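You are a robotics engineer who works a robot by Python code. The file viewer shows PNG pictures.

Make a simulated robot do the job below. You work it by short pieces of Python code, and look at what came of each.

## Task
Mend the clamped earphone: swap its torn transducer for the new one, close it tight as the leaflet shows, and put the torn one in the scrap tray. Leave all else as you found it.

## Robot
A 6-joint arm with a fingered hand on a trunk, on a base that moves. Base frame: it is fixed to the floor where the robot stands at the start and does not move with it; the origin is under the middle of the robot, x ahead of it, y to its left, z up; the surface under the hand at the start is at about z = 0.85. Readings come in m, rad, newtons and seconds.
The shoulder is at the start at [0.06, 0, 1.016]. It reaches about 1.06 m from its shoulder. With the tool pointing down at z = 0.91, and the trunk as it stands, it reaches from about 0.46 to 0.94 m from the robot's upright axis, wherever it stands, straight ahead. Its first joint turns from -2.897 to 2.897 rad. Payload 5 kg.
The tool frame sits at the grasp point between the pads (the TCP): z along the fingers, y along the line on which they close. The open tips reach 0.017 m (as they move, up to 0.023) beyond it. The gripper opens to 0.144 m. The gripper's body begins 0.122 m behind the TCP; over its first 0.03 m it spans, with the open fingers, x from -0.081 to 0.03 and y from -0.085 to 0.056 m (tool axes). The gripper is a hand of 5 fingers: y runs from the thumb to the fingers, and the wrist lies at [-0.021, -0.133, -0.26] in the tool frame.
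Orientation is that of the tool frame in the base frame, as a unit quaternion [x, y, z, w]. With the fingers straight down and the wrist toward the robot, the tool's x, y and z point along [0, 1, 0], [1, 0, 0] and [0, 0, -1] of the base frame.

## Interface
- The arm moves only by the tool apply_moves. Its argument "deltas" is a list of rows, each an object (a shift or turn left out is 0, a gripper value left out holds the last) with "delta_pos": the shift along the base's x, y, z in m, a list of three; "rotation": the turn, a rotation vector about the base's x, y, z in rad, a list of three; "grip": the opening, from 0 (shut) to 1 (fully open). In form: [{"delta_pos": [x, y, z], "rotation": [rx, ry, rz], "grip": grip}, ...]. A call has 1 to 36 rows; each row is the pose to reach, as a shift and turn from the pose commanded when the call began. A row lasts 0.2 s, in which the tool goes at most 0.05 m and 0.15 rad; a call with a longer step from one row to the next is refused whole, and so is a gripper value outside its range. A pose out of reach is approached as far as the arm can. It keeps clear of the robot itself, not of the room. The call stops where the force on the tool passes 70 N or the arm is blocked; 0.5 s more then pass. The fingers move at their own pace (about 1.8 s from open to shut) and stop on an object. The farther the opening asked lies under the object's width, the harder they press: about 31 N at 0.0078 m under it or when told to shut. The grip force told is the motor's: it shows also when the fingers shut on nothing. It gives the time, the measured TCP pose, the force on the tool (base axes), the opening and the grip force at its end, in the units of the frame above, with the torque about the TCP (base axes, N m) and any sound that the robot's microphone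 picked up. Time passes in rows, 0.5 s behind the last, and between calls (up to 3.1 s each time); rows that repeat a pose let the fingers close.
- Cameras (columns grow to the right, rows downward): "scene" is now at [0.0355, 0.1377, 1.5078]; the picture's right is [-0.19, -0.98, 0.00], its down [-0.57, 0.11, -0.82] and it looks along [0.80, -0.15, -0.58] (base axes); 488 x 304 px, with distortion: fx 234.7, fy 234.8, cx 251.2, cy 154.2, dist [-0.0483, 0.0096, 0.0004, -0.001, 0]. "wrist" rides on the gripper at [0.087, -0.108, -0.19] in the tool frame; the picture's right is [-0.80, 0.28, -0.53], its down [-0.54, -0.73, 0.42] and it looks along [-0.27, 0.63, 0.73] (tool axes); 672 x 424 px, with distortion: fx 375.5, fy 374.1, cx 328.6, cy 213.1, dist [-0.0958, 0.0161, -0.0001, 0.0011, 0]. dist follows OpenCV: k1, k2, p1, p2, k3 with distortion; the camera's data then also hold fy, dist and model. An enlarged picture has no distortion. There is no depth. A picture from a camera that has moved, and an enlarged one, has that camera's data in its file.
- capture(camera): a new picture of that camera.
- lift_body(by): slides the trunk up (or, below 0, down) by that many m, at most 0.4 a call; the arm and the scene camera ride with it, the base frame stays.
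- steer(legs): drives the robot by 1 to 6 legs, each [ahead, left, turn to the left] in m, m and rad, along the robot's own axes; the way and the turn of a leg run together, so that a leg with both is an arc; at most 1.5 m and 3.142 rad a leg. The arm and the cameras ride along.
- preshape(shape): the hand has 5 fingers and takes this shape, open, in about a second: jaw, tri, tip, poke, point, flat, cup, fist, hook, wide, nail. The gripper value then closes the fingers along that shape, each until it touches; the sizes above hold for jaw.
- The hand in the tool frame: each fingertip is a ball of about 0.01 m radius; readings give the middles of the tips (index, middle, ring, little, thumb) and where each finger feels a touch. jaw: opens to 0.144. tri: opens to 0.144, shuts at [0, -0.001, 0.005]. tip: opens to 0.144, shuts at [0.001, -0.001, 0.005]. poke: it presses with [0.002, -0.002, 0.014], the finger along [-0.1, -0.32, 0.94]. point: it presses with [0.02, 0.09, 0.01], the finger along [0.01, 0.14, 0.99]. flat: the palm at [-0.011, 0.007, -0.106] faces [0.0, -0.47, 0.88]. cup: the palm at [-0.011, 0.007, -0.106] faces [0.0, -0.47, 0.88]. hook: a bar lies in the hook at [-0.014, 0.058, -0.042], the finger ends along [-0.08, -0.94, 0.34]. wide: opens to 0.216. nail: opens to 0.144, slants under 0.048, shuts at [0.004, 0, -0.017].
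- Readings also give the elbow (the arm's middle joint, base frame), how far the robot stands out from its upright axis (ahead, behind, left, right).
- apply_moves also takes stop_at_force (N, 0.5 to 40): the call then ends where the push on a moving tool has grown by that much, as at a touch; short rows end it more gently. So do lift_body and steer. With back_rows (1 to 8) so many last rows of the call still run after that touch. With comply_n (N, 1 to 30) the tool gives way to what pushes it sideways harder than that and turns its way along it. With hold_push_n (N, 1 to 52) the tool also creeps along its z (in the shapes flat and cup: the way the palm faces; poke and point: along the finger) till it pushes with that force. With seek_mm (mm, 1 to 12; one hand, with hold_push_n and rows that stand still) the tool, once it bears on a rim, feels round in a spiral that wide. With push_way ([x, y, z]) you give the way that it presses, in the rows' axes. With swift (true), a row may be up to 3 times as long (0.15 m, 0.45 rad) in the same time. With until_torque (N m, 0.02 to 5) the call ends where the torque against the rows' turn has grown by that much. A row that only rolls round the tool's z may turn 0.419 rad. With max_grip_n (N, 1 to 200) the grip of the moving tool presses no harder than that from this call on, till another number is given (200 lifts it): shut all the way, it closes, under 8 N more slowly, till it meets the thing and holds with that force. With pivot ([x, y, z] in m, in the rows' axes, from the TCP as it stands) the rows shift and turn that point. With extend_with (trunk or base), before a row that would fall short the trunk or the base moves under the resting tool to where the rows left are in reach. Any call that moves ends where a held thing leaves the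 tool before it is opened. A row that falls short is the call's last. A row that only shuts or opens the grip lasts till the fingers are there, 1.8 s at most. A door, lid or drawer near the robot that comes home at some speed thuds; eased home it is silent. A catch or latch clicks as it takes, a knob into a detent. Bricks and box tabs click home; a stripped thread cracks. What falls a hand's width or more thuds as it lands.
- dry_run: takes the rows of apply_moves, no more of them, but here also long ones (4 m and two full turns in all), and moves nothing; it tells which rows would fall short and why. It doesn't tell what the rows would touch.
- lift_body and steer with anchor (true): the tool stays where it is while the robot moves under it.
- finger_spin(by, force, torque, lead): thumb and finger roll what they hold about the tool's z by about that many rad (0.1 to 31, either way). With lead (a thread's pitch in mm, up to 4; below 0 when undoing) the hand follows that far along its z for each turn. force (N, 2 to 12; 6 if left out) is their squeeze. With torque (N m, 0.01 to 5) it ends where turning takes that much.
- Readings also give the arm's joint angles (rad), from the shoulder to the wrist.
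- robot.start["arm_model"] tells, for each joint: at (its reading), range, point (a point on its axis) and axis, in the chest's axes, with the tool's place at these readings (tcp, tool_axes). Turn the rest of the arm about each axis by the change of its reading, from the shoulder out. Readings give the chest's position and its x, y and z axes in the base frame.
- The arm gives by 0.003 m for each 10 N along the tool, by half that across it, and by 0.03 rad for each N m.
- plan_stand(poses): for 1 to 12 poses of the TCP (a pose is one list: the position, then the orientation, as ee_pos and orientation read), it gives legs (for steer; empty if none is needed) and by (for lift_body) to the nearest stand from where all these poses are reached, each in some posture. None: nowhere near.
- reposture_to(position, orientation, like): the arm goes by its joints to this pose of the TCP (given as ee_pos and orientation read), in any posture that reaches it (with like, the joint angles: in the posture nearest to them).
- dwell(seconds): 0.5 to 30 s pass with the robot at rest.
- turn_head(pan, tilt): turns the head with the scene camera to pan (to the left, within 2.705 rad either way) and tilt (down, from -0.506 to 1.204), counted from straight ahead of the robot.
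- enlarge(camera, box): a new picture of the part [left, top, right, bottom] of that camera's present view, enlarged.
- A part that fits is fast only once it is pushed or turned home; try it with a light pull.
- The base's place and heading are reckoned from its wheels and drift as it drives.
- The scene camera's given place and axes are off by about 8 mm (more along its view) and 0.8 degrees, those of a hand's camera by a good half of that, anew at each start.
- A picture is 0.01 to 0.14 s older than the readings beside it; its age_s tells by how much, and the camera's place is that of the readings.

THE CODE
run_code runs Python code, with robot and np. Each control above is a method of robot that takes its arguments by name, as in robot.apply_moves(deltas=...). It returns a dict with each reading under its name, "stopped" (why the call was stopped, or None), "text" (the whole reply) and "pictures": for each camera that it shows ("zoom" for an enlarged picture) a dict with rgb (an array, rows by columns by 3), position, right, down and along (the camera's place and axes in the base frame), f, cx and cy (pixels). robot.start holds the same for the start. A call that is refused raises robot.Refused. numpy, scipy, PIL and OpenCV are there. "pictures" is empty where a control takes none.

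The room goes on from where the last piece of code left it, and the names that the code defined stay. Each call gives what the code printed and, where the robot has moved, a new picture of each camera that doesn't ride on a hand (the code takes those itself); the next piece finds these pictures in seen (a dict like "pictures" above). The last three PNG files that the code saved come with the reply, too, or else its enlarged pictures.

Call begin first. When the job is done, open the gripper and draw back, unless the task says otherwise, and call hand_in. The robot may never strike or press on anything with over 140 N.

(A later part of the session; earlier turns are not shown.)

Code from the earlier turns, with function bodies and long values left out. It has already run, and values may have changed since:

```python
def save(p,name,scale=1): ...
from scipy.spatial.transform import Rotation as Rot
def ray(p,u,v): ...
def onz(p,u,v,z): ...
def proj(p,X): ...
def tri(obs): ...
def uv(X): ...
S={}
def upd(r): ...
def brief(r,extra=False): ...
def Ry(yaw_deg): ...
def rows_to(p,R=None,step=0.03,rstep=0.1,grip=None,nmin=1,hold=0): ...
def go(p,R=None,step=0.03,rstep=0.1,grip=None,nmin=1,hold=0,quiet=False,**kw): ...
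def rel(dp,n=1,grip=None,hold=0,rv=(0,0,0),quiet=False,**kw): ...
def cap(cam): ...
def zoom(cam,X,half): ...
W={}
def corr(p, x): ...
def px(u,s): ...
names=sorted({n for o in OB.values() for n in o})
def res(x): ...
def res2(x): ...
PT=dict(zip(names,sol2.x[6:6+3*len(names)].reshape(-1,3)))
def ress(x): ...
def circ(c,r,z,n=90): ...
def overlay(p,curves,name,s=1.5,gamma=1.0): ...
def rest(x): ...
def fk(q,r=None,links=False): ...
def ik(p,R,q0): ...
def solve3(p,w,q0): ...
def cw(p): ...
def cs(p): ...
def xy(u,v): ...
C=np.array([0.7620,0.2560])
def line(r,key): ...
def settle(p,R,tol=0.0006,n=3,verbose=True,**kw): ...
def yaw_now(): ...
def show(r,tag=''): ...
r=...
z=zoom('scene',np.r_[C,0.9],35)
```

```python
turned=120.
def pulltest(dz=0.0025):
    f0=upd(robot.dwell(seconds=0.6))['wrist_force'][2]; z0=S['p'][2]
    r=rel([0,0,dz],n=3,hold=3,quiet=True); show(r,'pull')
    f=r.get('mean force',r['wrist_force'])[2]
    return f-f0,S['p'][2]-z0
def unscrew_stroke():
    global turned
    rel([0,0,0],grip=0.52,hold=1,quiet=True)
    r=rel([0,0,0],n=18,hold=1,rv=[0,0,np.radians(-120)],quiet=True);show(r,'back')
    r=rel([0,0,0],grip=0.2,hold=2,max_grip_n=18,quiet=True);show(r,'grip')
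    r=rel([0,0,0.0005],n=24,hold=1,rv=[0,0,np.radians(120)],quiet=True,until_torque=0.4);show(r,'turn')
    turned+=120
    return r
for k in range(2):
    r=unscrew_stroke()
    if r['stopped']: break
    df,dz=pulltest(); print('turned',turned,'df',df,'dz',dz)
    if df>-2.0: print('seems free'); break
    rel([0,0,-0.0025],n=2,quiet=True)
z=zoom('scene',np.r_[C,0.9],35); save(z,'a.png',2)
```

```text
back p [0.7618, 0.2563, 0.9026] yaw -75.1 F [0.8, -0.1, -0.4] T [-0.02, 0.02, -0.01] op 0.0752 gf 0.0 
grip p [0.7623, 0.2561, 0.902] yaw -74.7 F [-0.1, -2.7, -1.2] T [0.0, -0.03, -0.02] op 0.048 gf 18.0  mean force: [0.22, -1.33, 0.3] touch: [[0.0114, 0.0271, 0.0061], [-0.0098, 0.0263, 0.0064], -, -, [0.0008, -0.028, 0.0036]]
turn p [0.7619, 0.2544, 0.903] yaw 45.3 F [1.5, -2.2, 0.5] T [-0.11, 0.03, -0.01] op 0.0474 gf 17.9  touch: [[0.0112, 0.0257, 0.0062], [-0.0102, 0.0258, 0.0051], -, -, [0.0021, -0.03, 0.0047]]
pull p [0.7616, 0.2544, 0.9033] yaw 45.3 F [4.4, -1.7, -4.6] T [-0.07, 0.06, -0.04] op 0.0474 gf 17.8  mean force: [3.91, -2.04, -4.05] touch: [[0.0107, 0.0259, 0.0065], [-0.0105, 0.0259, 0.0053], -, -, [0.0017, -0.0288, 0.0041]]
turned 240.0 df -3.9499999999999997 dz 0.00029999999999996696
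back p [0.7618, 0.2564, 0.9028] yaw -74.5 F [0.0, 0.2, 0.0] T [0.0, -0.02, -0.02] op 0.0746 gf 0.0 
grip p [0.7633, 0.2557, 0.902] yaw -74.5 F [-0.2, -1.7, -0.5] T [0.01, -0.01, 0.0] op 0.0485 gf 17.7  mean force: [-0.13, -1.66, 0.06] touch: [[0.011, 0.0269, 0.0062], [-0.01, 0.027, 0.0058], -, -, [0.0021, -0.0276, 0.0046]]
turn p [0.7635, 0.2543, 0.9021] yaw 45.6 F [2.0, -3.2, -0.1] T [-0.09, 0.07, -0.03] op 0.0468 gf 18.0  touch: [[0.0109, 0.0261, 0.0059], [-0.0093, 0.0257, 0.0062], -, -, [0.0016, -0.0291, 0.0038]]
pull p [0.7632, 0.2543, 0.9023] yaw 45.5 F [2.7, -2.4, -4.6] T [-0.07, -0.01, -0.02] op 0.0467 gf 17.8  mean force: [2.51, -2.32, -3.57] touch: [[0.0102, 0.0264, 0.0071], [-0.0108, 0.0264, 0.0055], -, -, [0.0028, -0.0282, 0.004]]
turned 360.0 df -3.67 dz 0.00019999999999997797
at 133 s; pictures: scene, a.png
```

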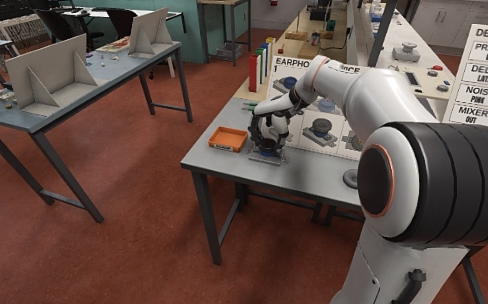

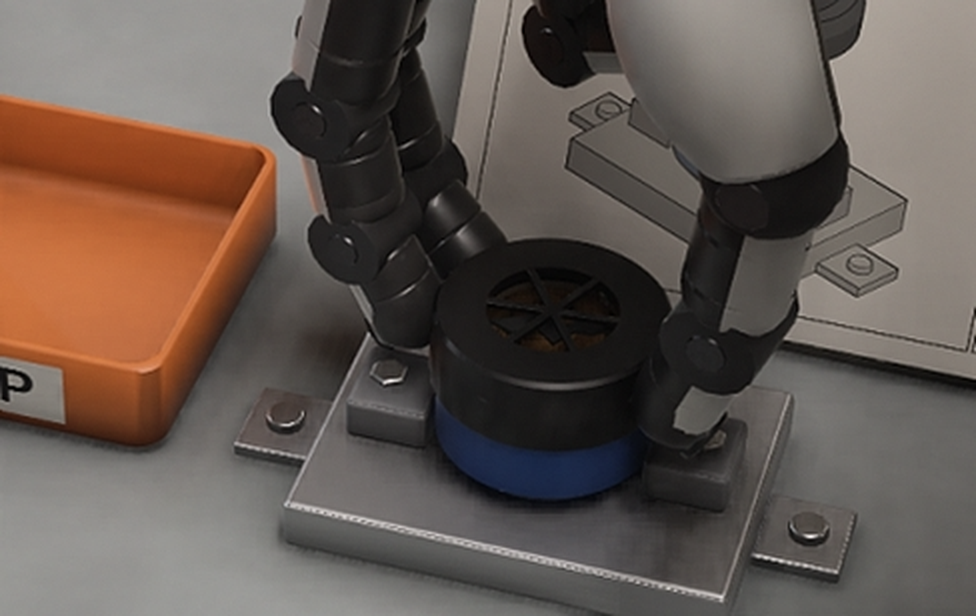

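```python
free=False
for k in range(4):
    r=unscrew_stroke()
    if r['stopped']: break
    df,dz=pulltest(); print('turned',turned,'df',df,'dz',dz)
    if df>-1.8: print('seems free'); free=True; break
    rel([0,0,-0.0025],n=2,quiet=True)
z=zoom('scene',np.r_[C,0.9],35); save(z,'a.png',2)
```

```text
back p [0.7624, 0.2562, 0.9023] yaw -74.7 F [0.9, 0.4, 0.2] T [0.01, 0.03, 0.0] op 0.0742 gf 0.1 
grip p [0.7623, 0.2566, 0.9025] yaw -74.7 F [-0.4, -0.5, 0.1] T [-0.03, -0.03, 0.01] op 0.0485 gf 18.3  mean force: [-0.22, -1.16, 0.05] touch: [[0.0107, 0.0263, 0.0061], [-0.0111, 0.0268, 0.0059], -, -, [0.0012, -0.0282, 0.0046]]
turn p [0.7627, 0.2548, 0.9035] yaw 45.3 F [1.5, -2.4, -0.4] T [-0.01, -0.09, -0.02] op 0.0482 gf 18.0  touch: [[0.0102, 0.0273, 0.0056], [-0.0109, 0.0259, 0.0052], -, -, [0.0017, -0.0285, 0.0041]]
pull p [0.7626, 0.2549, 0.9038] yaw 45.2 F [4.1, -1.2, -4.1] T [0.01, -0.05, -0.01] op 0.0477 gf 18.5  mean force: [3.36, -2.55, -4.0] touch: [[0.011, 0.0267, 0.0057], [-0.0109, 0.0258, 0.0059], -, -, [0.0007, -0.0286, 0.0037]]
turned 480.0 df -4.2 dz 0.000300000000000078
back p [0.7622, 0.2563, 0.9033] yaw -74.9 F [0.8, 0.5, 0.0] T [-0.01, 0.01, 0.05] op 0.0748 gf 0.0 
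grip p [0.7614, 0.2554, 0.9033] yaw -74.8 F [-1.4, -3.4, 0.4] T [-0.07, -0.05, -0.06] op 0.0478 gf 18.1  mean force: [-0.03, -1.49, 0.17] touch: [[0.0118, 0.0269, 0.0064], [-0.0105, 0.0271, 0.0062], -, -, [0.0014, -0.0283, 0.0045]]
turn p [0.7633, 0.2539, 0.9043] yaw 45.1 F [2.0, -2.8, 0.4] T [-0.12, 0.05, -0.04] op 0.0473 gf 18.1  touch: [[0.0112, 0.0262, 0.0057], [-0.0104, 0.026, 0.0062], -, -, [0.0004, -0.0296, 0.0041]]
pull p [0.7629, 0.254, 0.9045] yaw 45.1 F [2.4, -0.9, -2.8] T [-0.07, 0.01, -0.04] op 0.047 gf 18.0  mean force: [2.66, -1.42, -3.83] touch: [[0.011, 0.0261, 0.0054], [-0.0093, 0.0251, 0.0068], -, -, [0.0012, -0.0294, 0.0037]]
turned 600.0 df -4.43 dz 0.00019999999999997797
back p [0.7631, 0.256, 0.9036] yaw -74.6 F [0.2, 0.9, -0.4] T [0.02, 0.01, 0.0] op 0.0755 gf 0.0 
grip p [0.7629, 0.2556, 0.9036] yaw -74.6 F [-1.1, -1.0, -0.5] T [-0.01, -0.03, -0.03] op 0.0478 gf 17.8  mean force: [-0.66, -0.86, 0.18] touch: [[0.0112, 0.0273, 0.0065], [-0.0106, 0.0279, 0.0047], -, -, [0.0023, -0.0276, 0.0037]]
turn p [0.7636, 0.2548, 0.904] yaw 45.2 F [2.3, -1.3, -0.5] T [0.02, -0.07, 0.02] op 0.0477 gf 17.9  touch: [[0.012, 0.0271, 0.0054], [-0.0102, 0.026, 0.0043], -, -, [0.0018, -0.0282, 0.0028]]
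pull p [0.7634, 0.2549, 0.9042] yaw 45.4 F [3.7, -1.5, -3.8] T [0.03, -0.07, -0.04] op 0.0477 gf 17.9  mean force: [4.42, -1.05, -3.97] touch: [[0.0107, 0.0269, 0.0052], [-0.0101, 0.0262, 0.0051], -, -, [0.0018, -0.0284, 0.0041]]
turned 720.0 df -4.17 dz 0.00029999999999996696
back p [0.7628, 0.2554, 0.9052] yaw -74.7 F [1.0, 0.1, -0.4] T [0.0, 0.02, 0.01] op 0.0747 gf 0.0 
grip p [0.7626, 0.255, 0.9052] yaw -74.7 F [-0.6, -0.9, 0.3] T [-0.03, -0.04, 0.01] op 0.0479 gf 18.1  mean force: [0.14, -0.66, 0.12] touch: [[0.0118, 0.0274, 0.0055], [-0.0099, 0.0262, 0.0052], -, -, [0.0007, -0.0275, 0.0044]]
turn p [0.7632, 0.2555, 0.9069] yaw 45.3 F [3.9, -2.2, 0.3] T [-0.03, 0.06, -0.02] op 0.0466 gf 17.9  touch: [[0.0111, 0.0269, 0.0056], [-0.01, 0.0263, 0.0039], -, -, [0.0006, -0.0287, 0.0046]]
pull p [0.7631, 0.2554, 0.9072] yaw 45.4 F [5.0, -1.6, -4.1] T [-0.02, -0.01, -0.04] op 0.0465 gf 18.3  mean force: [4.98, -1.57, -3.92] touch: [[0.0109, 0.0276, 0.0059], [-0.0108, 0.0254, 0.0058], -, -, [0.0016, -0.0278, 0.0036]]
turned 840.0 df -3.42 dz 0.00029999999999996696
at 196 s; pictures: scene, a.png
```

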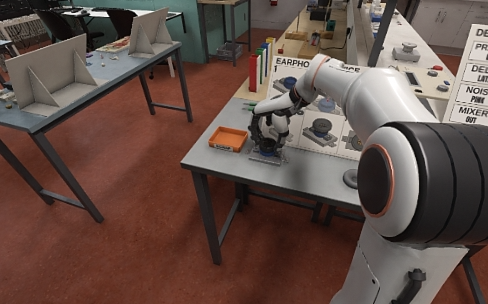

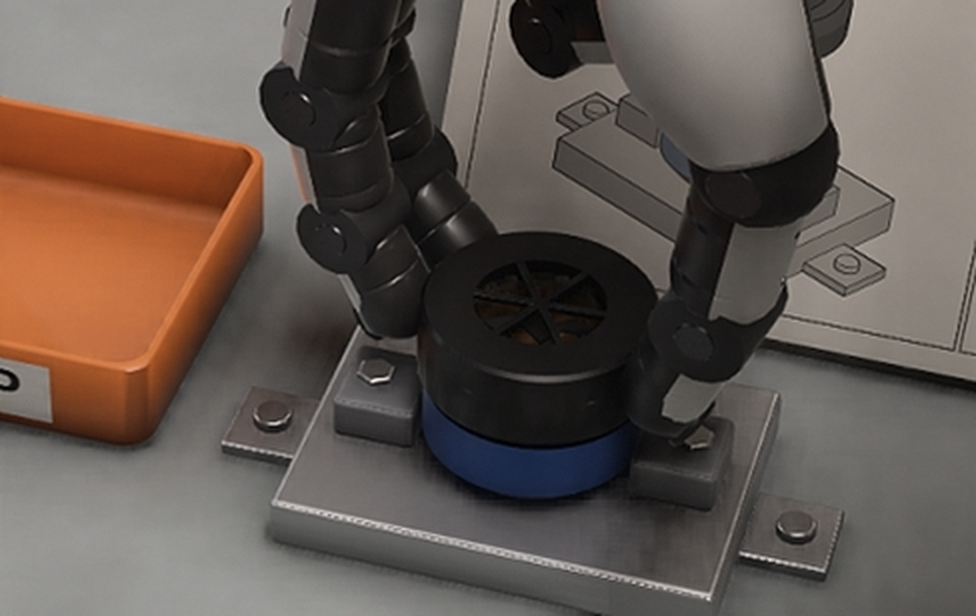

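```python
for k in range(3):
    r=unscrew_stroke()
    if r['stopped']: break
    df,dz=pulltest(); print('turned',turned,'df',df,'dz',dz)
    if df>-1.8: print('seems free'); free=True; break
    rel([0,0,-0.0025],n=2,quiet=True)
z=zoom('scene',np.r_[C,0.9],35); save(z,'a.png',2)
```

```text
back p [0.7616, 0.2555, 0.9052] yaw -74.9 F [0.4, -0.1, 0.2] T [-0.02, 0.0, 0.0] op 0.0747 gf 0.1 
grip p [0.762, 0.2549, 0.9054] yaw -74.7 F [-0.3, -0.4, -0.2] T [-0.02, 0.02, 0.0] op 0.0482 gf 18.2  mean force: [-0.22, -0.59, 0.27] touch: [[0.012, 0.0273, 0.0061], [-0.0098, 0.0263, 0.0049], -, -, [0.0018, -0.0275, 0.0043]]
turn p [0.7634, 0.2551, 0.905] yaw 45.3 F [2.3, -2.2, -0.7] T [0.0, 0.02, -0.02] op 0.0481 gf 18.1  touch: [[0.0114, 0.0257, 0.0063], [-0.0096, 0.0258, 0.0051], -, -, [0.0013, -0.029, 0.0043]]
pull p [0.7631, 0.2551, 0.9053] yaw 45.4 F [4.6, -1.1, -4.5] T [0.0, -0.03, 0.03] op 0.0481 gf 17.4  mean force: [4.47, -1.19, -4.54] touch: [[0.0115, 0.027, 0.0056], [-0.0114, 0.0261, 0.0054], -, -, [0.0007, -0.0285, 0.0043]]
turned 960.0 df -4.04 dz 0.00029999999999996696
back p [0.761, 0.2561, 0.9053] yaw -74.7 F [-0.2, 0.0, 0.2] T [-0.01, 0.01, -0.02] op 0.0741 gf 0.1 
grip p [0.7614, 0.2554, 0.9039] yaw -74.5 F [-0.6, -3.1, 0.2] T [-0.07, -0.01, 0.0] op 0.0487 gf 18.8  mean force: [-0.17, -1.28, 0.21] touch: [[0.0128, 0.0272, 0.0066], [-0.0097, 0.0259, 0.0053], -, -, [0.0013, -0.0278, 0.004]]
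turn p [0.7632, 0.2552, 0.9058] yaw 45.3 F [2.6, -2.4, -0.4] T [0.04, 0.0, -0.01] op 0.0473 gf 17.8  touch: [[0.0114, 0.0267, 0.0056], [-0.0108, 0.0261, 0.0064], -, -, [-0.0008, -0.0283, 0.0042]]
pull p [0.7633, 0.2549, 0.9061] yaw 45.4 F [4.7, -2.2, -5.8] T [0.0, -0.08, 0.0] op 0.047 gf 18.1  mean force: [4.23, -2.08, -5.58] touch: [[0.0111, 0.0265, 0.0062], [-0.0102, 0.0264, 0.0055], -, -, [0.0014, -0.0275, 0.0034]]
turned 1080.0 df -5.58 dz 0.00029999999999996696
back p [0.7615, 0.2552, 0.9067] yaw -74.9 F [-0.1, 0.0, 0.4] T [0.02, 0.03, -0.02] op 0.0746 gf 0.0 
grip p [0.7624, 0.2554, 0.9065] yaw -74.7 F [-0.6, -0.5, 0.2] T [-0.03, -0.02, -0.01] op 0.0484 gf 18.4  mean force: [0.01, -0.77, 0.25] touch: [[0.011, 0.0276, 0.0063], [-0.0102, 0.0264, 0.0048], -, -, [0.0005, -0.0279, 0.0038]]
turn p [0.7621, 0.2551, 0.9071] yaw 45.2 F [3.2, -1.6, 1.0] T [-0.02, -0.01, 0.0] op 0.0486 gf 18.6  touch: [[0.0109, 0.0263, 0.0064], [-0.0096, 0.0249, 0.0047], -, -, [0.0009, -0.0278, 0.0037]]
pull p [0.7614, 0.255, 0.9106] yaw 45.2 F [-0.2, 0.2, 0.0] T [0.01, 0.02, 0.01] op 0.0488 gf 17.8  mean force: [0.13, -0.13, -0.07] touch: [[0.0111, 0.0277, 0.0064], [-0.01, 0.026, 0.0057], -, -, [0.0011, -0.0281, 0.0039]]
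turned 1200.0 df 0.33 dz 0.0034999999999999476
seems free
at 244 s; pictures: scene, a.png
```

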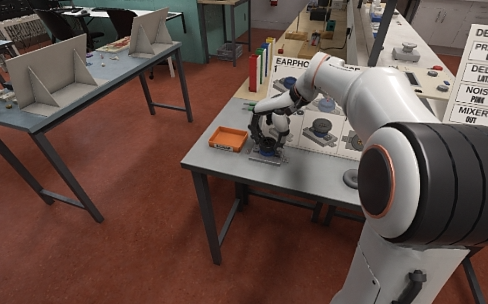

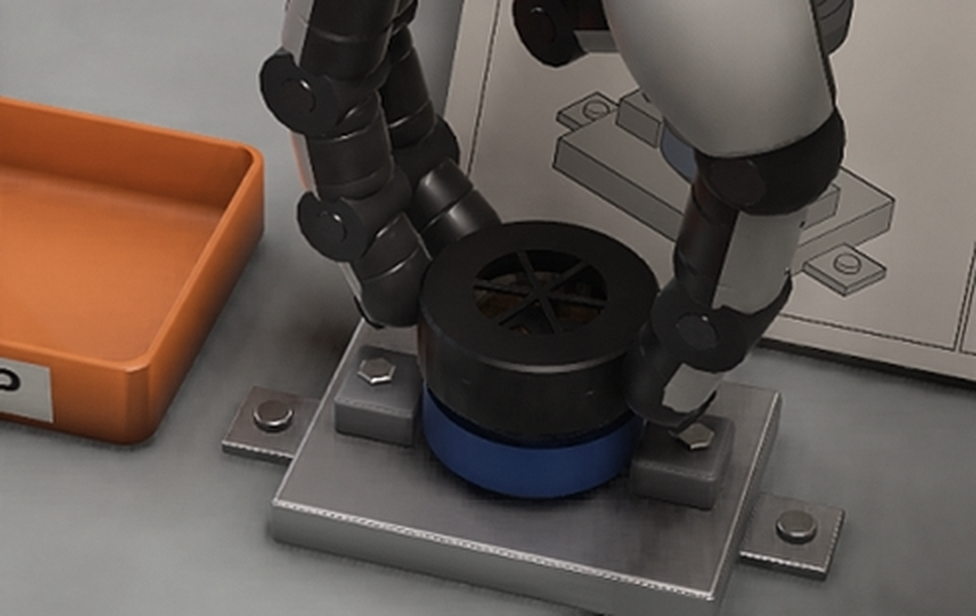

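```python
CAP_free=(np.array([0.7621,0.2551,0.9071]),45.2)
r=rel([0,0,0.03],n=12,stop_at_force=4,quiet=True);show(r)
r=rel([0,0,0.02],n=3,quiet=True);show(r)
z=zoom('scene',np.r_[C,0.915],40); save(z,'a.png',2)
PCA=xy(0.565,0.375);print(PCA)
r=go([PCA[0],PCA[1],0.96],Ry(0),step=0.02,quiet=True);show(r)
r=go([PCA[0],PCA[1],0.882],Ry(0),step=0.015,hold=1,quiet=True);show(r)
r=rel([0,0,-0.022],n=22,stop_at_force=2.5,quiet=True);show(r)
z=zoom('scene',np.r_[PCA,0.87],40); save(z,'b.png',2)
z6=zoom('scene',np.r_[C,0.89],25); save(z6,'c.png',2)
```

```text
p [0.762, 0.2566, 0.9402] yaw 45.1 F [0.0, 0.0, -0.2] T [0.03, 0.02, 0.0] op 0.0488 gf 17.9  touch: [[0.0112, 0.027, 0.0065], [-0.0096, 0.026, 0.0054], -, -, [0.0002, -0.0274, 0.0038]]
 p [0.7617, 0.2555, 0.9586] yaw 45.1 F [-0.2, 0.8, 0.6] T [0.0, 0.02, 0.01] op 0.0488 gf 18.1  touch: [[0.0106, 0.0272, 0.0067], [-0.0099, 0.026, 0.0045], -, -, [0.001, -0.0284, 0.0045]]
[0.6685 0.1139]
 p [0.6683, 0.1146, 0.9601] yaw 0.3 F [0.3, -0.3, -0.7] T [0.0, -0.02, -0.04] op 0.0488 gf 18.0  touch: [[0.0106, 0.0262, 0.0057], [-0.01, 0.0255, 0.0046], -, -, [0.0011, -0.0276, 0.0044]]
 p [0.6684, 0.1139, 0.8827] yaw 0.0 F [0.3, 0.1, -0.3] T [-0.01, -0.03, 0.02] op 0.0487 gf 18.2  touch: [[0.0103, 0.0272, 0.006], [-0.0103, 0.0246, 0.0052], -, -, [0.0007, -0.0283, 0.0037]]
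t 255.8 stopped stopped in row 18: the force on the tool changed by as much as was asked; the commanded pose now lies on the row's line, as far along as the tool got pos [0.6699, 0.113, 0.8664] q [0.708, 0.706, -0.003, 0.003] F [-0.4, 0.3, 2.8] T [0.04, 0.04, -0.04] open 0.0479 gf 18.7 j [0.332, -0.229, 0.0, 2.196, 0.178, 0.675, -0.74]
   | touch: [[0.0118, 0.0269, 0.0064], [-0.0099, 0.026, 0.0053], -, -, [0.0013, -0.0298, 0.0048]]
   | joints allow a turn about the tool's z of: [0.0, -1.745]
   | stopped in row 18: the force on the tool changed by as much as was asked; the commanded pose now lies on the row's line, as far along as the tool got
 p [0.6699, 0.113, 0.8664] yaw -0.2 F [-0.4, 0.3, 2.8] T [0.04, 0.04, -0.04] op 0.0479 gf 18.7 stopped in row 18: the force on the tool changed by as much as was asked; the commanded pose now lies on the row's line, as far along as the tool got touch: [[0.0118, 0.0269, 0.0064], [-0.0099, 0.026, 0.0053], -, -, [0.0013, -0.0298, 0.0048]]
at 256 s; pictures: scene, a.png, b.png, c.png
```

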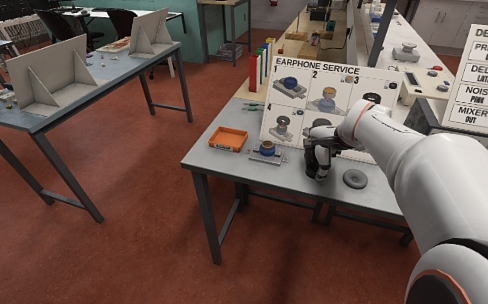

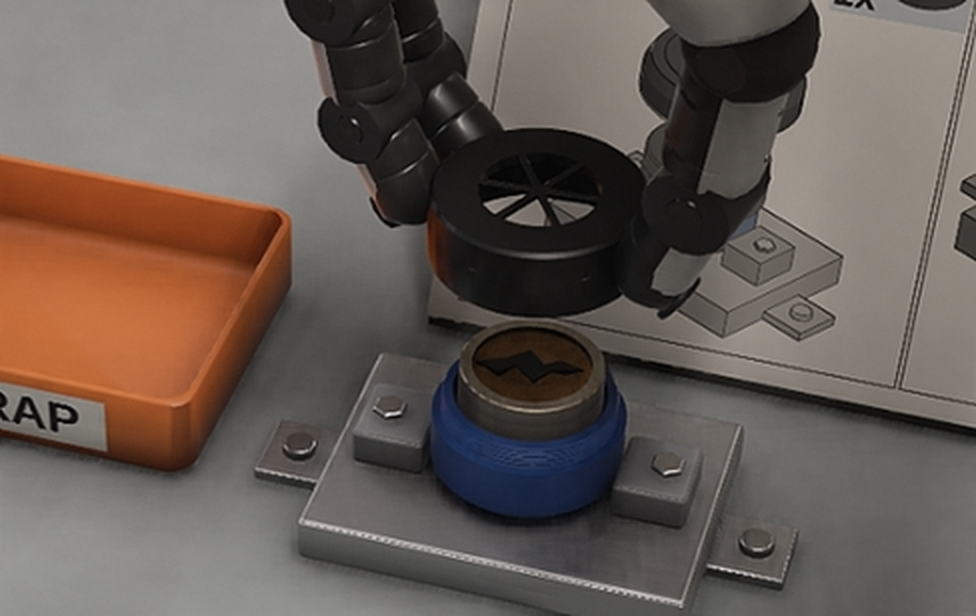

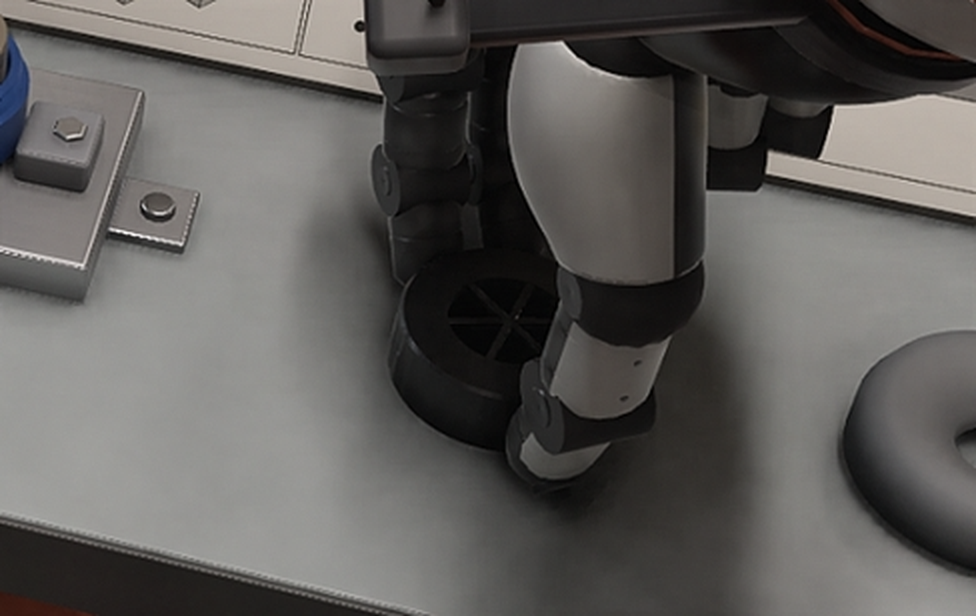

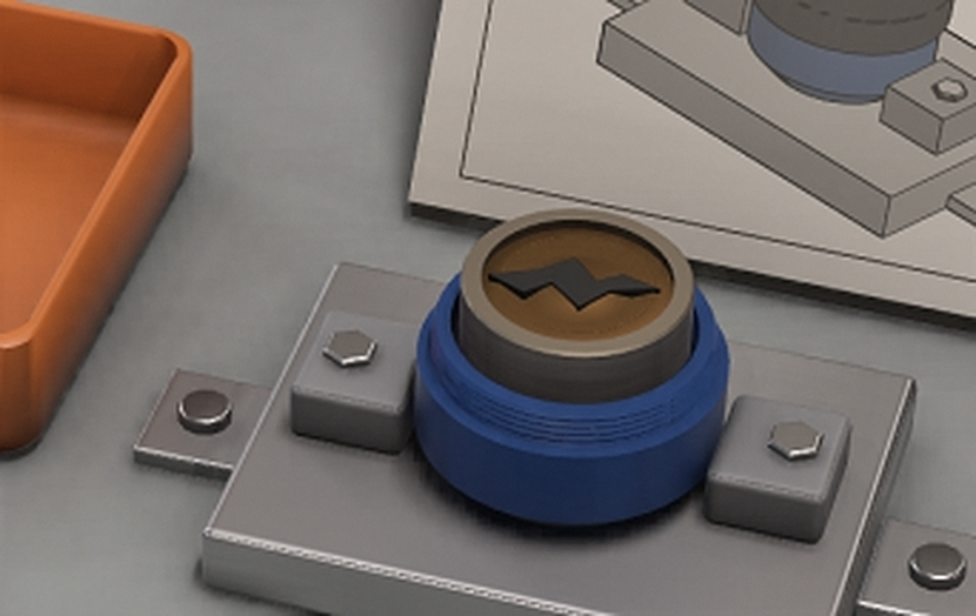

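```python
CA_pose=S['p'].copy()
r=rel([0,0,0.001],grip=0.5,hold=3,quiet=True);show(r)
r=rel([0,0,0],hold=2,quiet=True);show(r)
r=rel([0,0,0.09],n=6,quiet=True);show(r)
W['ca1']=zoom('wrist',np.r_[PCA,0.865],100); save(W['ca1'],'a.png',1.5)
go([0.72,0.21,0.98],Rot.from_euler('y',-12,degrees=True)*Ry(-10),step=0.025,hold=2,quiet=True)
W['H']=zoom('wrist',np.r_[C,0.89],90); overlay(cw(W['H']),[circ(C,0.02,0.903),circ(C,0.024,0.892),np.array([PT[n] for n in names])],'b.png')
overlay(cs(z6),[circ(C,0.02,0.903),circ(C,0.024,0.892),circ(C,0.027,0.885),np.array([PT[n] for n in names])],'c.png',2)
```

```text
p [0.6692, 0.1136, 0.8679] yaw 0.0 F [-0.1, 0.3, -0.5] T [0.0, 0.0, 0.0] op 0.0698 gf 0.2  mean force: [0.33, -0.07, -0.03]
 p [0.6692, 0.1135, 0.8678] yaw 0.0 F [0.5, -0.6, -0.2] T [0.02, 0.04, -0.01] op 0.0717 gf 0.0  mean force: [-0.11, -0.04, 0.2]
 p [0.6685, 0.1138, 0.9578] yaw 0.0 F [0.6, -0.5, -0.2] T [0.01, 0.01, 0.03] op 0.0717 gf 0.1
at 261 s; pictures: scene, a.png, b.png, c.png
```

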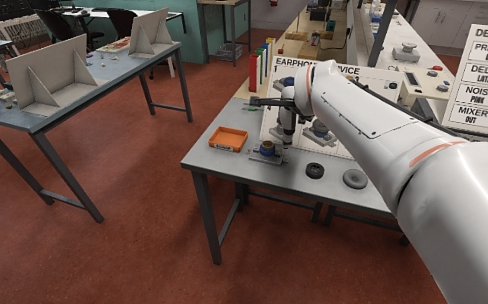

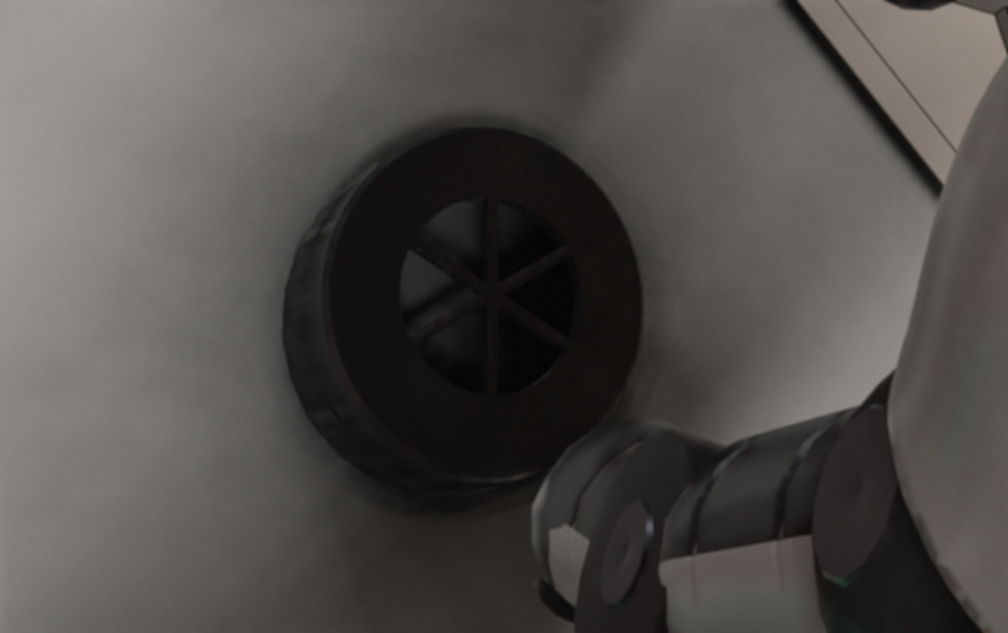

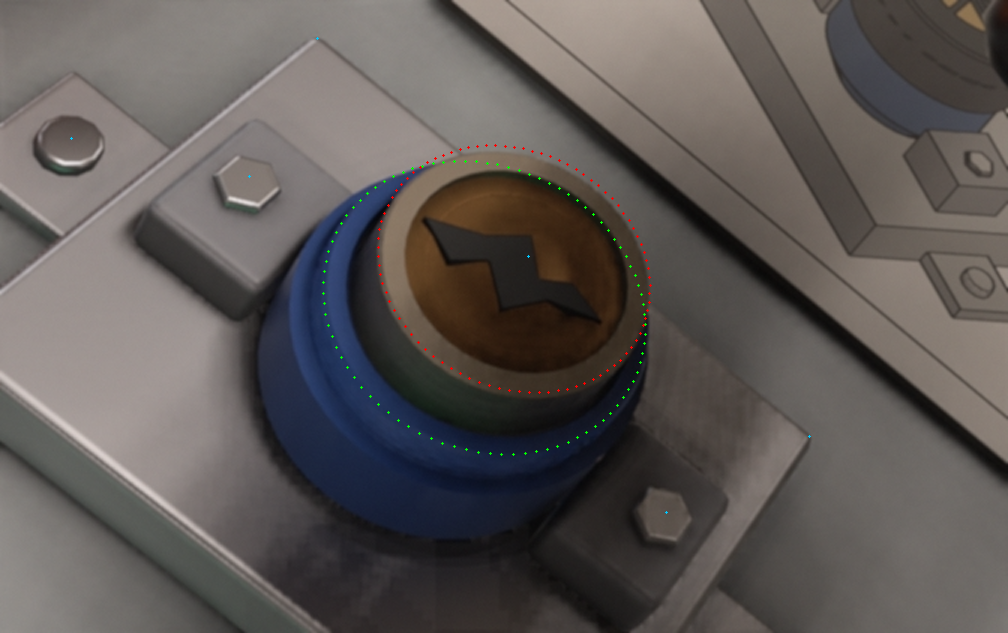

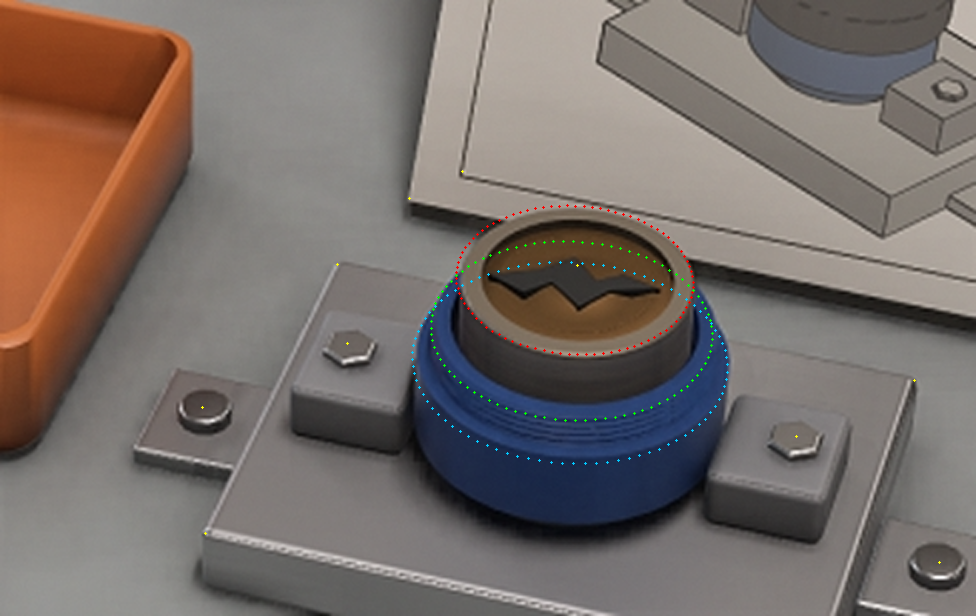

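```python
C=np.array([0.7620,0.2555])
go([C[0],C[1],0.95],Ry(0),step=0.015,grip=0.33,hold=3,quiet=True)
r=go([C[0],C[1],0.92],Ry(0),step=0.006,hold=2,quiet=True);brief(r,True)
r=go([C[0],C[1],0.905],Ry(0),step=0.002,stop_at_force=3,quiet=True);show(r)
z=zoom('scene',np.r_[C,0.9],30); save(z,'a.png',2)
r=rel([0,0,0],grip=0.12,hold=5,max_grip_n=8,quiet=True);brief(r,True)
z=zoom('scene',np.r_[C,0.9],30); save(z,'b.png',2)
z=zoom('wrist',np.r_[C,0.9],130); save(z,'c.png',1.5)
```

```text
t 264.5 stopped None pos [0.7615, 0.254, 0.9192] q [0.709, 0.705, -0.001, -0.002] F [0.8, -0.3, 0.1] T [0.01, -0.01, 0.01] open 0.0478 gf 0.1 j [-0.056, -0.054, 0.0, 1.892, -0.26, 0.768, -0.103]
   | mean force: [-0.19, -0.26, -0.42]
   | fingertips: [[0.0122, 0.0347, 0.0065], [-0.0119, 0.0344, 0.0046], [-0.0349, -0.0108, -0.0795], [-0.0511, -0.0113, -0.0884], [0.0, -0.0338, 0.004]]
   | joints allow a turn about the tool's z of: [2.269, -2.094]
 p [0.7618, 0.2549, 0.9058] yaw 0.2 F [0.3, -0.2, 0.0] T [0.03, 0.01, 0.02] op 0.0478 gf 0.0 
t 268.6 stopped None pos [0.762, 0.2544, 0.9062] q [0.705, 0.709, 0.002, 0.004] F [0.7, -0.2, 2.3] T [-0.07, -0.1, 0.02] open 0.034 gf 7.7 j [-0.056, -0.051, 0.0, 1.925, -0.244, 0.714, -0.093]
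   | mean force: [0.47, -0.5, 1.4]
   | fingertips: [[0.0122, 0.0256, 0.0067], [-0.0123, 0.0267, 0.0052], [-0.035, -0.0073, -0.0925], [-0.0514, -0.0083, -0.0998], [-0.0001, -0.0283, 0.0042]]
   | touch: [[0.0086, 0.0193, 0.0054], [-0.0083, 0.0224, 0.0126], -, -, [-0.0002, -0.0184, 0.0057]]
   | joints allow a turn about the tool's z of: [2.269, -2.094]
at 269 s; pictures: scene, a.png, b.png, c.png
```

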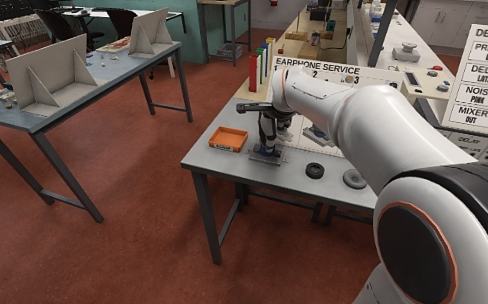

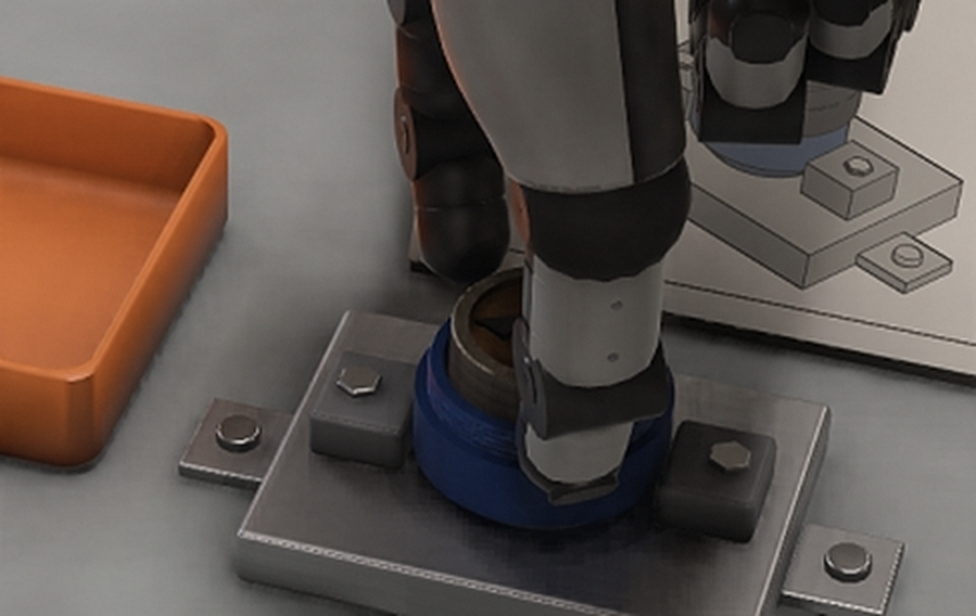

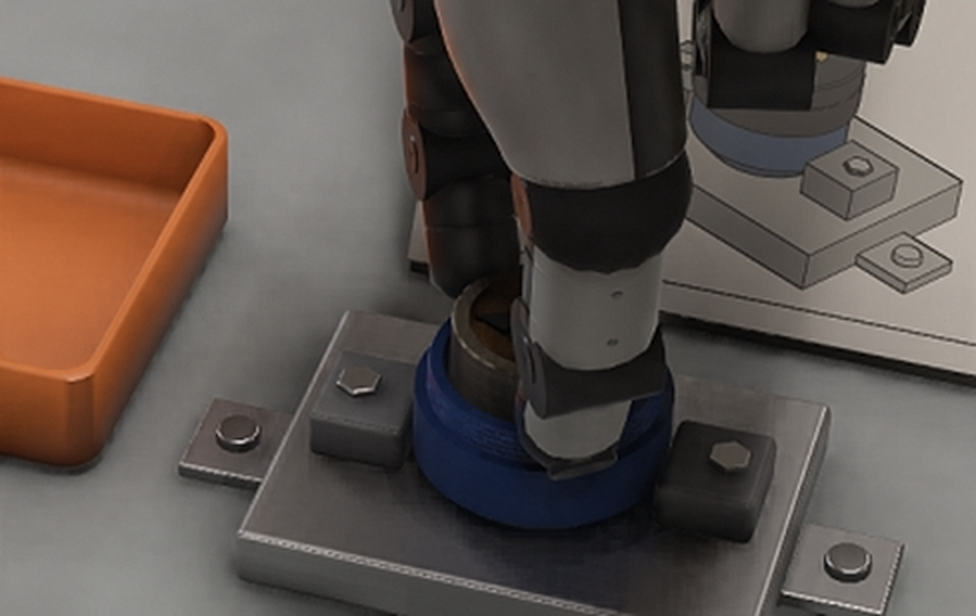

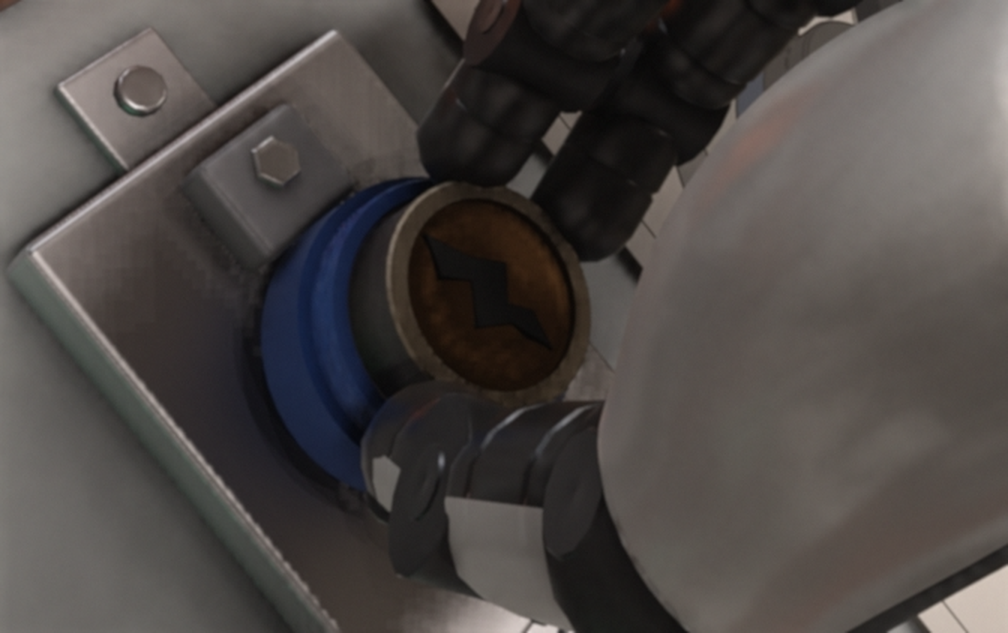

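```python
r=rel([0,0,0.0015],n=3,hold=4,quiet=True);show(r);print(line(r,'fingertips'))
r=rel([0,0,0.0015],n=3,hold=3,quiet=True);show(r);print(line(r,'fingertips'))
z=zoom('scene',np.r_[C,0.9],30); save(z,'b.png',2)
z=zoom('wrist',np.r_[C,0.9],130); save(z,'c.png',1.5)
```

```text
p [0.7623, 0.2552, 0.9064] yaw 0.2 F [-0.3, -1.0, -0.2] T [0.03, -0.03, -0.05] op 0.0337 gf 8.1  mean force: [-0.69, -1.2, -0.17] touch: [[0.009, 0.0175, 0.006], [-0.0077, 0.021, 0.0119], -, -, [-0.0006, -0.0181, 0.0044]]
['fingertips: [[0.0122, 0.0256, 0.0067], [-0.0113, 0.0259, 0.0055], [-0.0353, -0.0066, -0.0933], [-0.0538, -0.0084, -0.1001], [-0.0001, -0.0283, 0.0042]]']
 p [0.7622, 0.2552, 0.9085] yaw 0.2 F [0.6, -0.4, -0.5] T [0.0, 0.02, 0.03] op 0.0336 gf 7.9  mean force: [0.89, 0.03, -1.42] touch: [[0.0089, 0.0187, 0.0061], [-0.0062, 0.0211, 0.0113], -, -, [0.0001, -0.0188, 0.0039]]
['fingertips: [[0.0122, 0.0256, 0.0067], [-0.0121, 0.0266, 0.0071], [-0.0353, -0.0066, -0.0933], [-0.0538, -0.0084, -0.1001], [0.0001, -0.028, 0.0036]]']
at 271 s; pictures: scene, b.png, c.png
```

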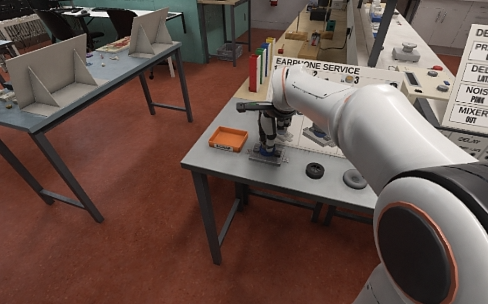

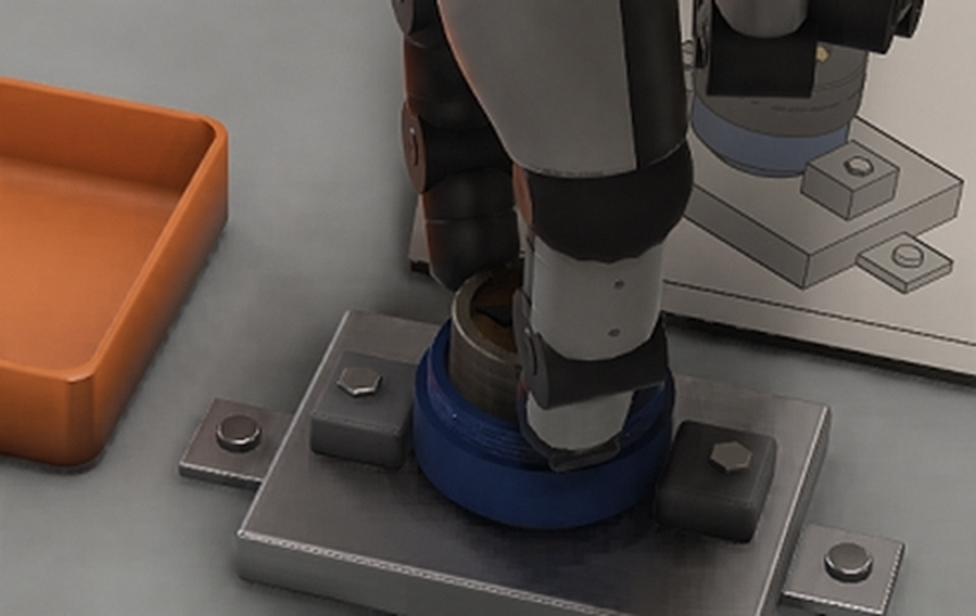

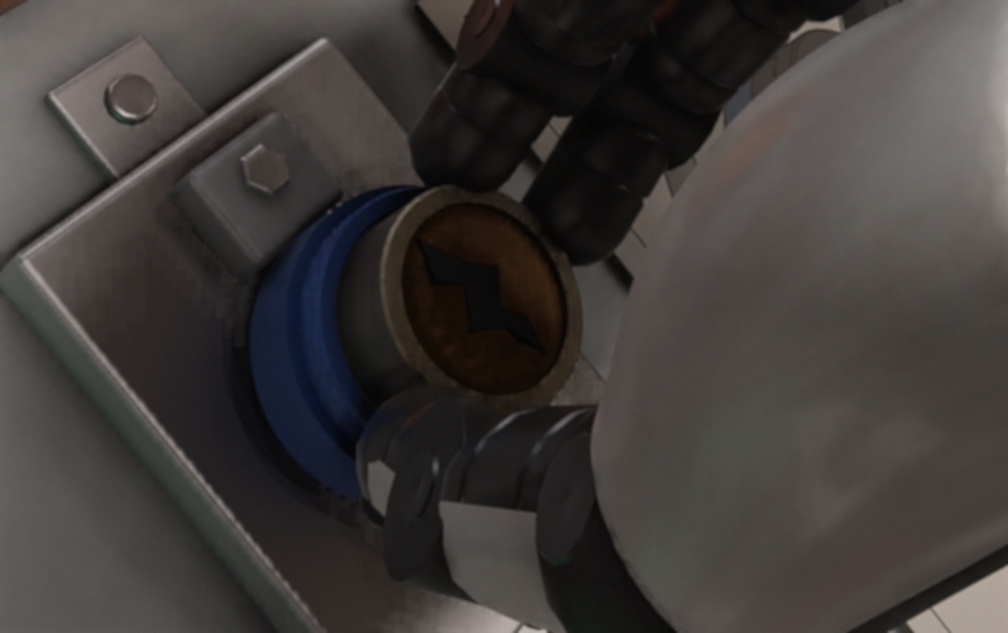

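```python
r=rel([0,0,0.02],n=10,stop_at_force=4,quiet=True);show(r)
r=rel([0,0,0.025],n=4,hold=1,quiet=True);show(r)
z=zoom('scene',np.r_[C,0.915],35); save(z,'b.png',2)
z=zoom('wrist',S['p'],130)
def tcirc(c,r,z,n=90):
    return S['p']+S['R'].apply(circ(c,r,z,n))
overlay(cw(z),[tcirc([0,0.001],0.02,0.0035),tcirc([0,0.001],0.02,0.0255)],'c.png',gamma=0.7)
```

```text
p [0.7634, 0.256, 0.9294] yaw 0.2 F [0.1, 0.8, -1.5] T [0.0, 0.01, -0.03] op 0.0317 gf 7.6  touch: [[0.0098, 0.0179, 0.0063], [-0.0084, 0.0191, 0.0051], -, -, [0.001, -0.0186, 0.0036]]
 p [0.764, 0.2552, 0.9542] yaw 0.2 F [0.1, 0.3, -0.7] T [-0.01, 0.01, 0.0] op 0.0316 gf 7.4  touch: [[0.0094, 0.0177, 0.0061], [-0.0087, 0.0191, 0.0048], -, -, [0.0006, -0.0186, 0.0045]]
at 275 s; pictures: scene, b.png, c.png
```

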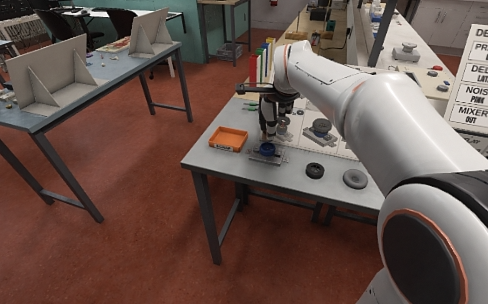

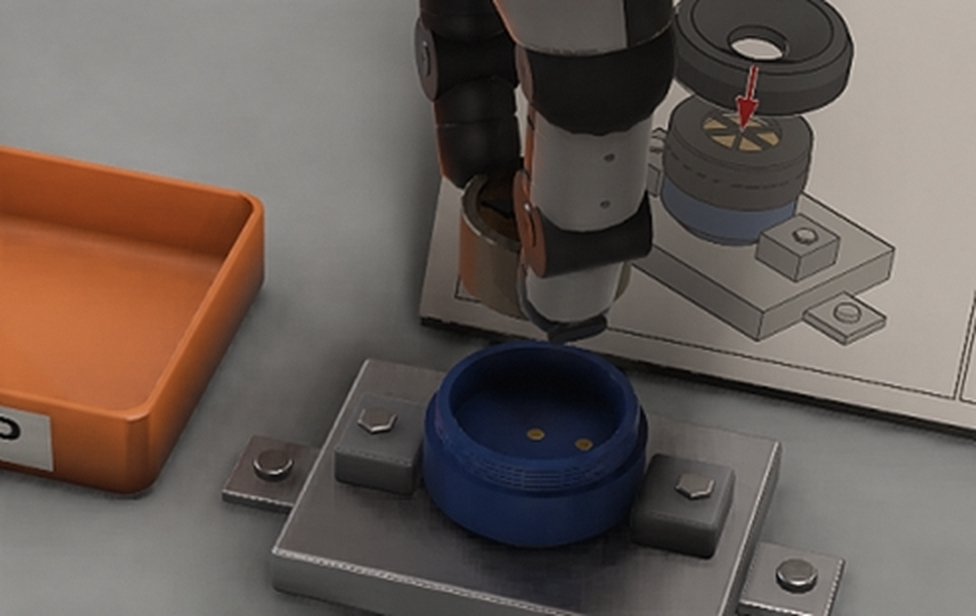

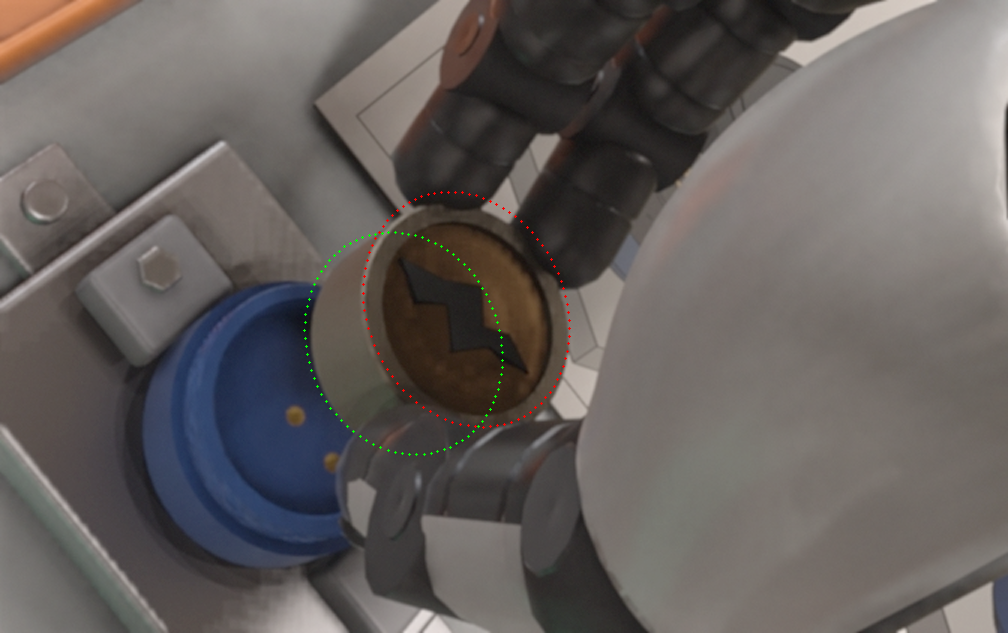

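```python
r=go([0.79,0.33,0.96],Ry(15),step=0.015,quiet=True);show(r)
r=go([0.846,0.385,0.95],Ry(35),step=0.015,quiet=True);show(r)
r=go([0.846,0.385,0.90],Ry(35),step=0.008,hold=1,quiet=True);show(r)
z=zoom('wrist',S['p'],200); save(z,'a.png',1.5)
r=rel([0,0,-0.03],n=25,stop_at_force=1.5,quiet=True);show(r)
z=zoom('wrist',S['p'],200); save(z,'b.png',1.5)
z=zoom('scene',S['p'],45); save(z,'c.png',2)
```

```text
p [0.7889, 0.3288, 0.9605] yaw 14.7 F [-0.1, 0.4, -0.8] T [-0.02, 0.0, -0.03] op 0.0316 gf 8.2  touch: [[0.0096, 0.0177, 0.0051], [-0.0091, 0.0189, 0.0052], -, -, [0.002, -0.019, 0.0038]]
 p [0.8464, 0.3865, 0.9486] yaw 35.3 F [-0.7, -0.1, 0.2] T [0.01, 0.04, 0.06] op 0.0317 gf 7.3  touch: [[0.0102, 0.0184, 0.0063], [-0.0079, 0.0189, 0.0047], -, -, [0.0011, -0.0187, 0.0038]]
 p [0.8452, 0.385, 0.9002] yaw 34.6 F [-0.4, -0.1, -0.1] T [0.05, -0.02, 0.0] op 0.0332 gf 8.0  touch: [[0.0101, 0.019, 0.0045], [-0.0076, 0.0188, 0.0057], -, -, [0.0012, -0.0186, 0.0032]]
t 285.4 stopped stopped in row 22: the force on the tool changed by as much as was asked; the commanded pose now lies on the row's line, as far along as the tool got pos [0.8459, 0.3852, 0.8765] q [0.465, 0.885, 0.004, -0.001] F [-0.2, 0.0, 0.6] T [-0.01, -0.03, -0.03] open 0.0328 gf 7.9 j [-0.147, 0.311, 0.0, 1.56, 0.206, 0.834, -0.916]
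   | touch: [[0.0097, 0.0194, 0.0052], [-0.0078, 0.019, 0.0046], -, -, [0.0005, -0.0187, 0.0049]]
   | joints allow a turn about the tool's z of: [2.269, -1.396]
   | stopped in row 22: the force on the tool changed by as much as was asked; the commanded pose now lies on the row's line, as far along as the tool got
 p [0.8459, 0.3852, 0.8765] yaw 34.6 F [-0.2, 0.0, 0.6] T [-0.01, -0.03, -0.03] op 0.0328 gf 7.9 stopped in row 22: the force on the tool changed by as much as was asked; the commanded pose now lies on the row's line, as far along as the tool got touch: [[0.0097, 0.0194, 0.0052], [-0.0078, 0.019, 0.0046], -, -, [0.0005, -0.0187, 0.0049]]
at 285 s; pictures: scene, a.png, b.png, c.png
```

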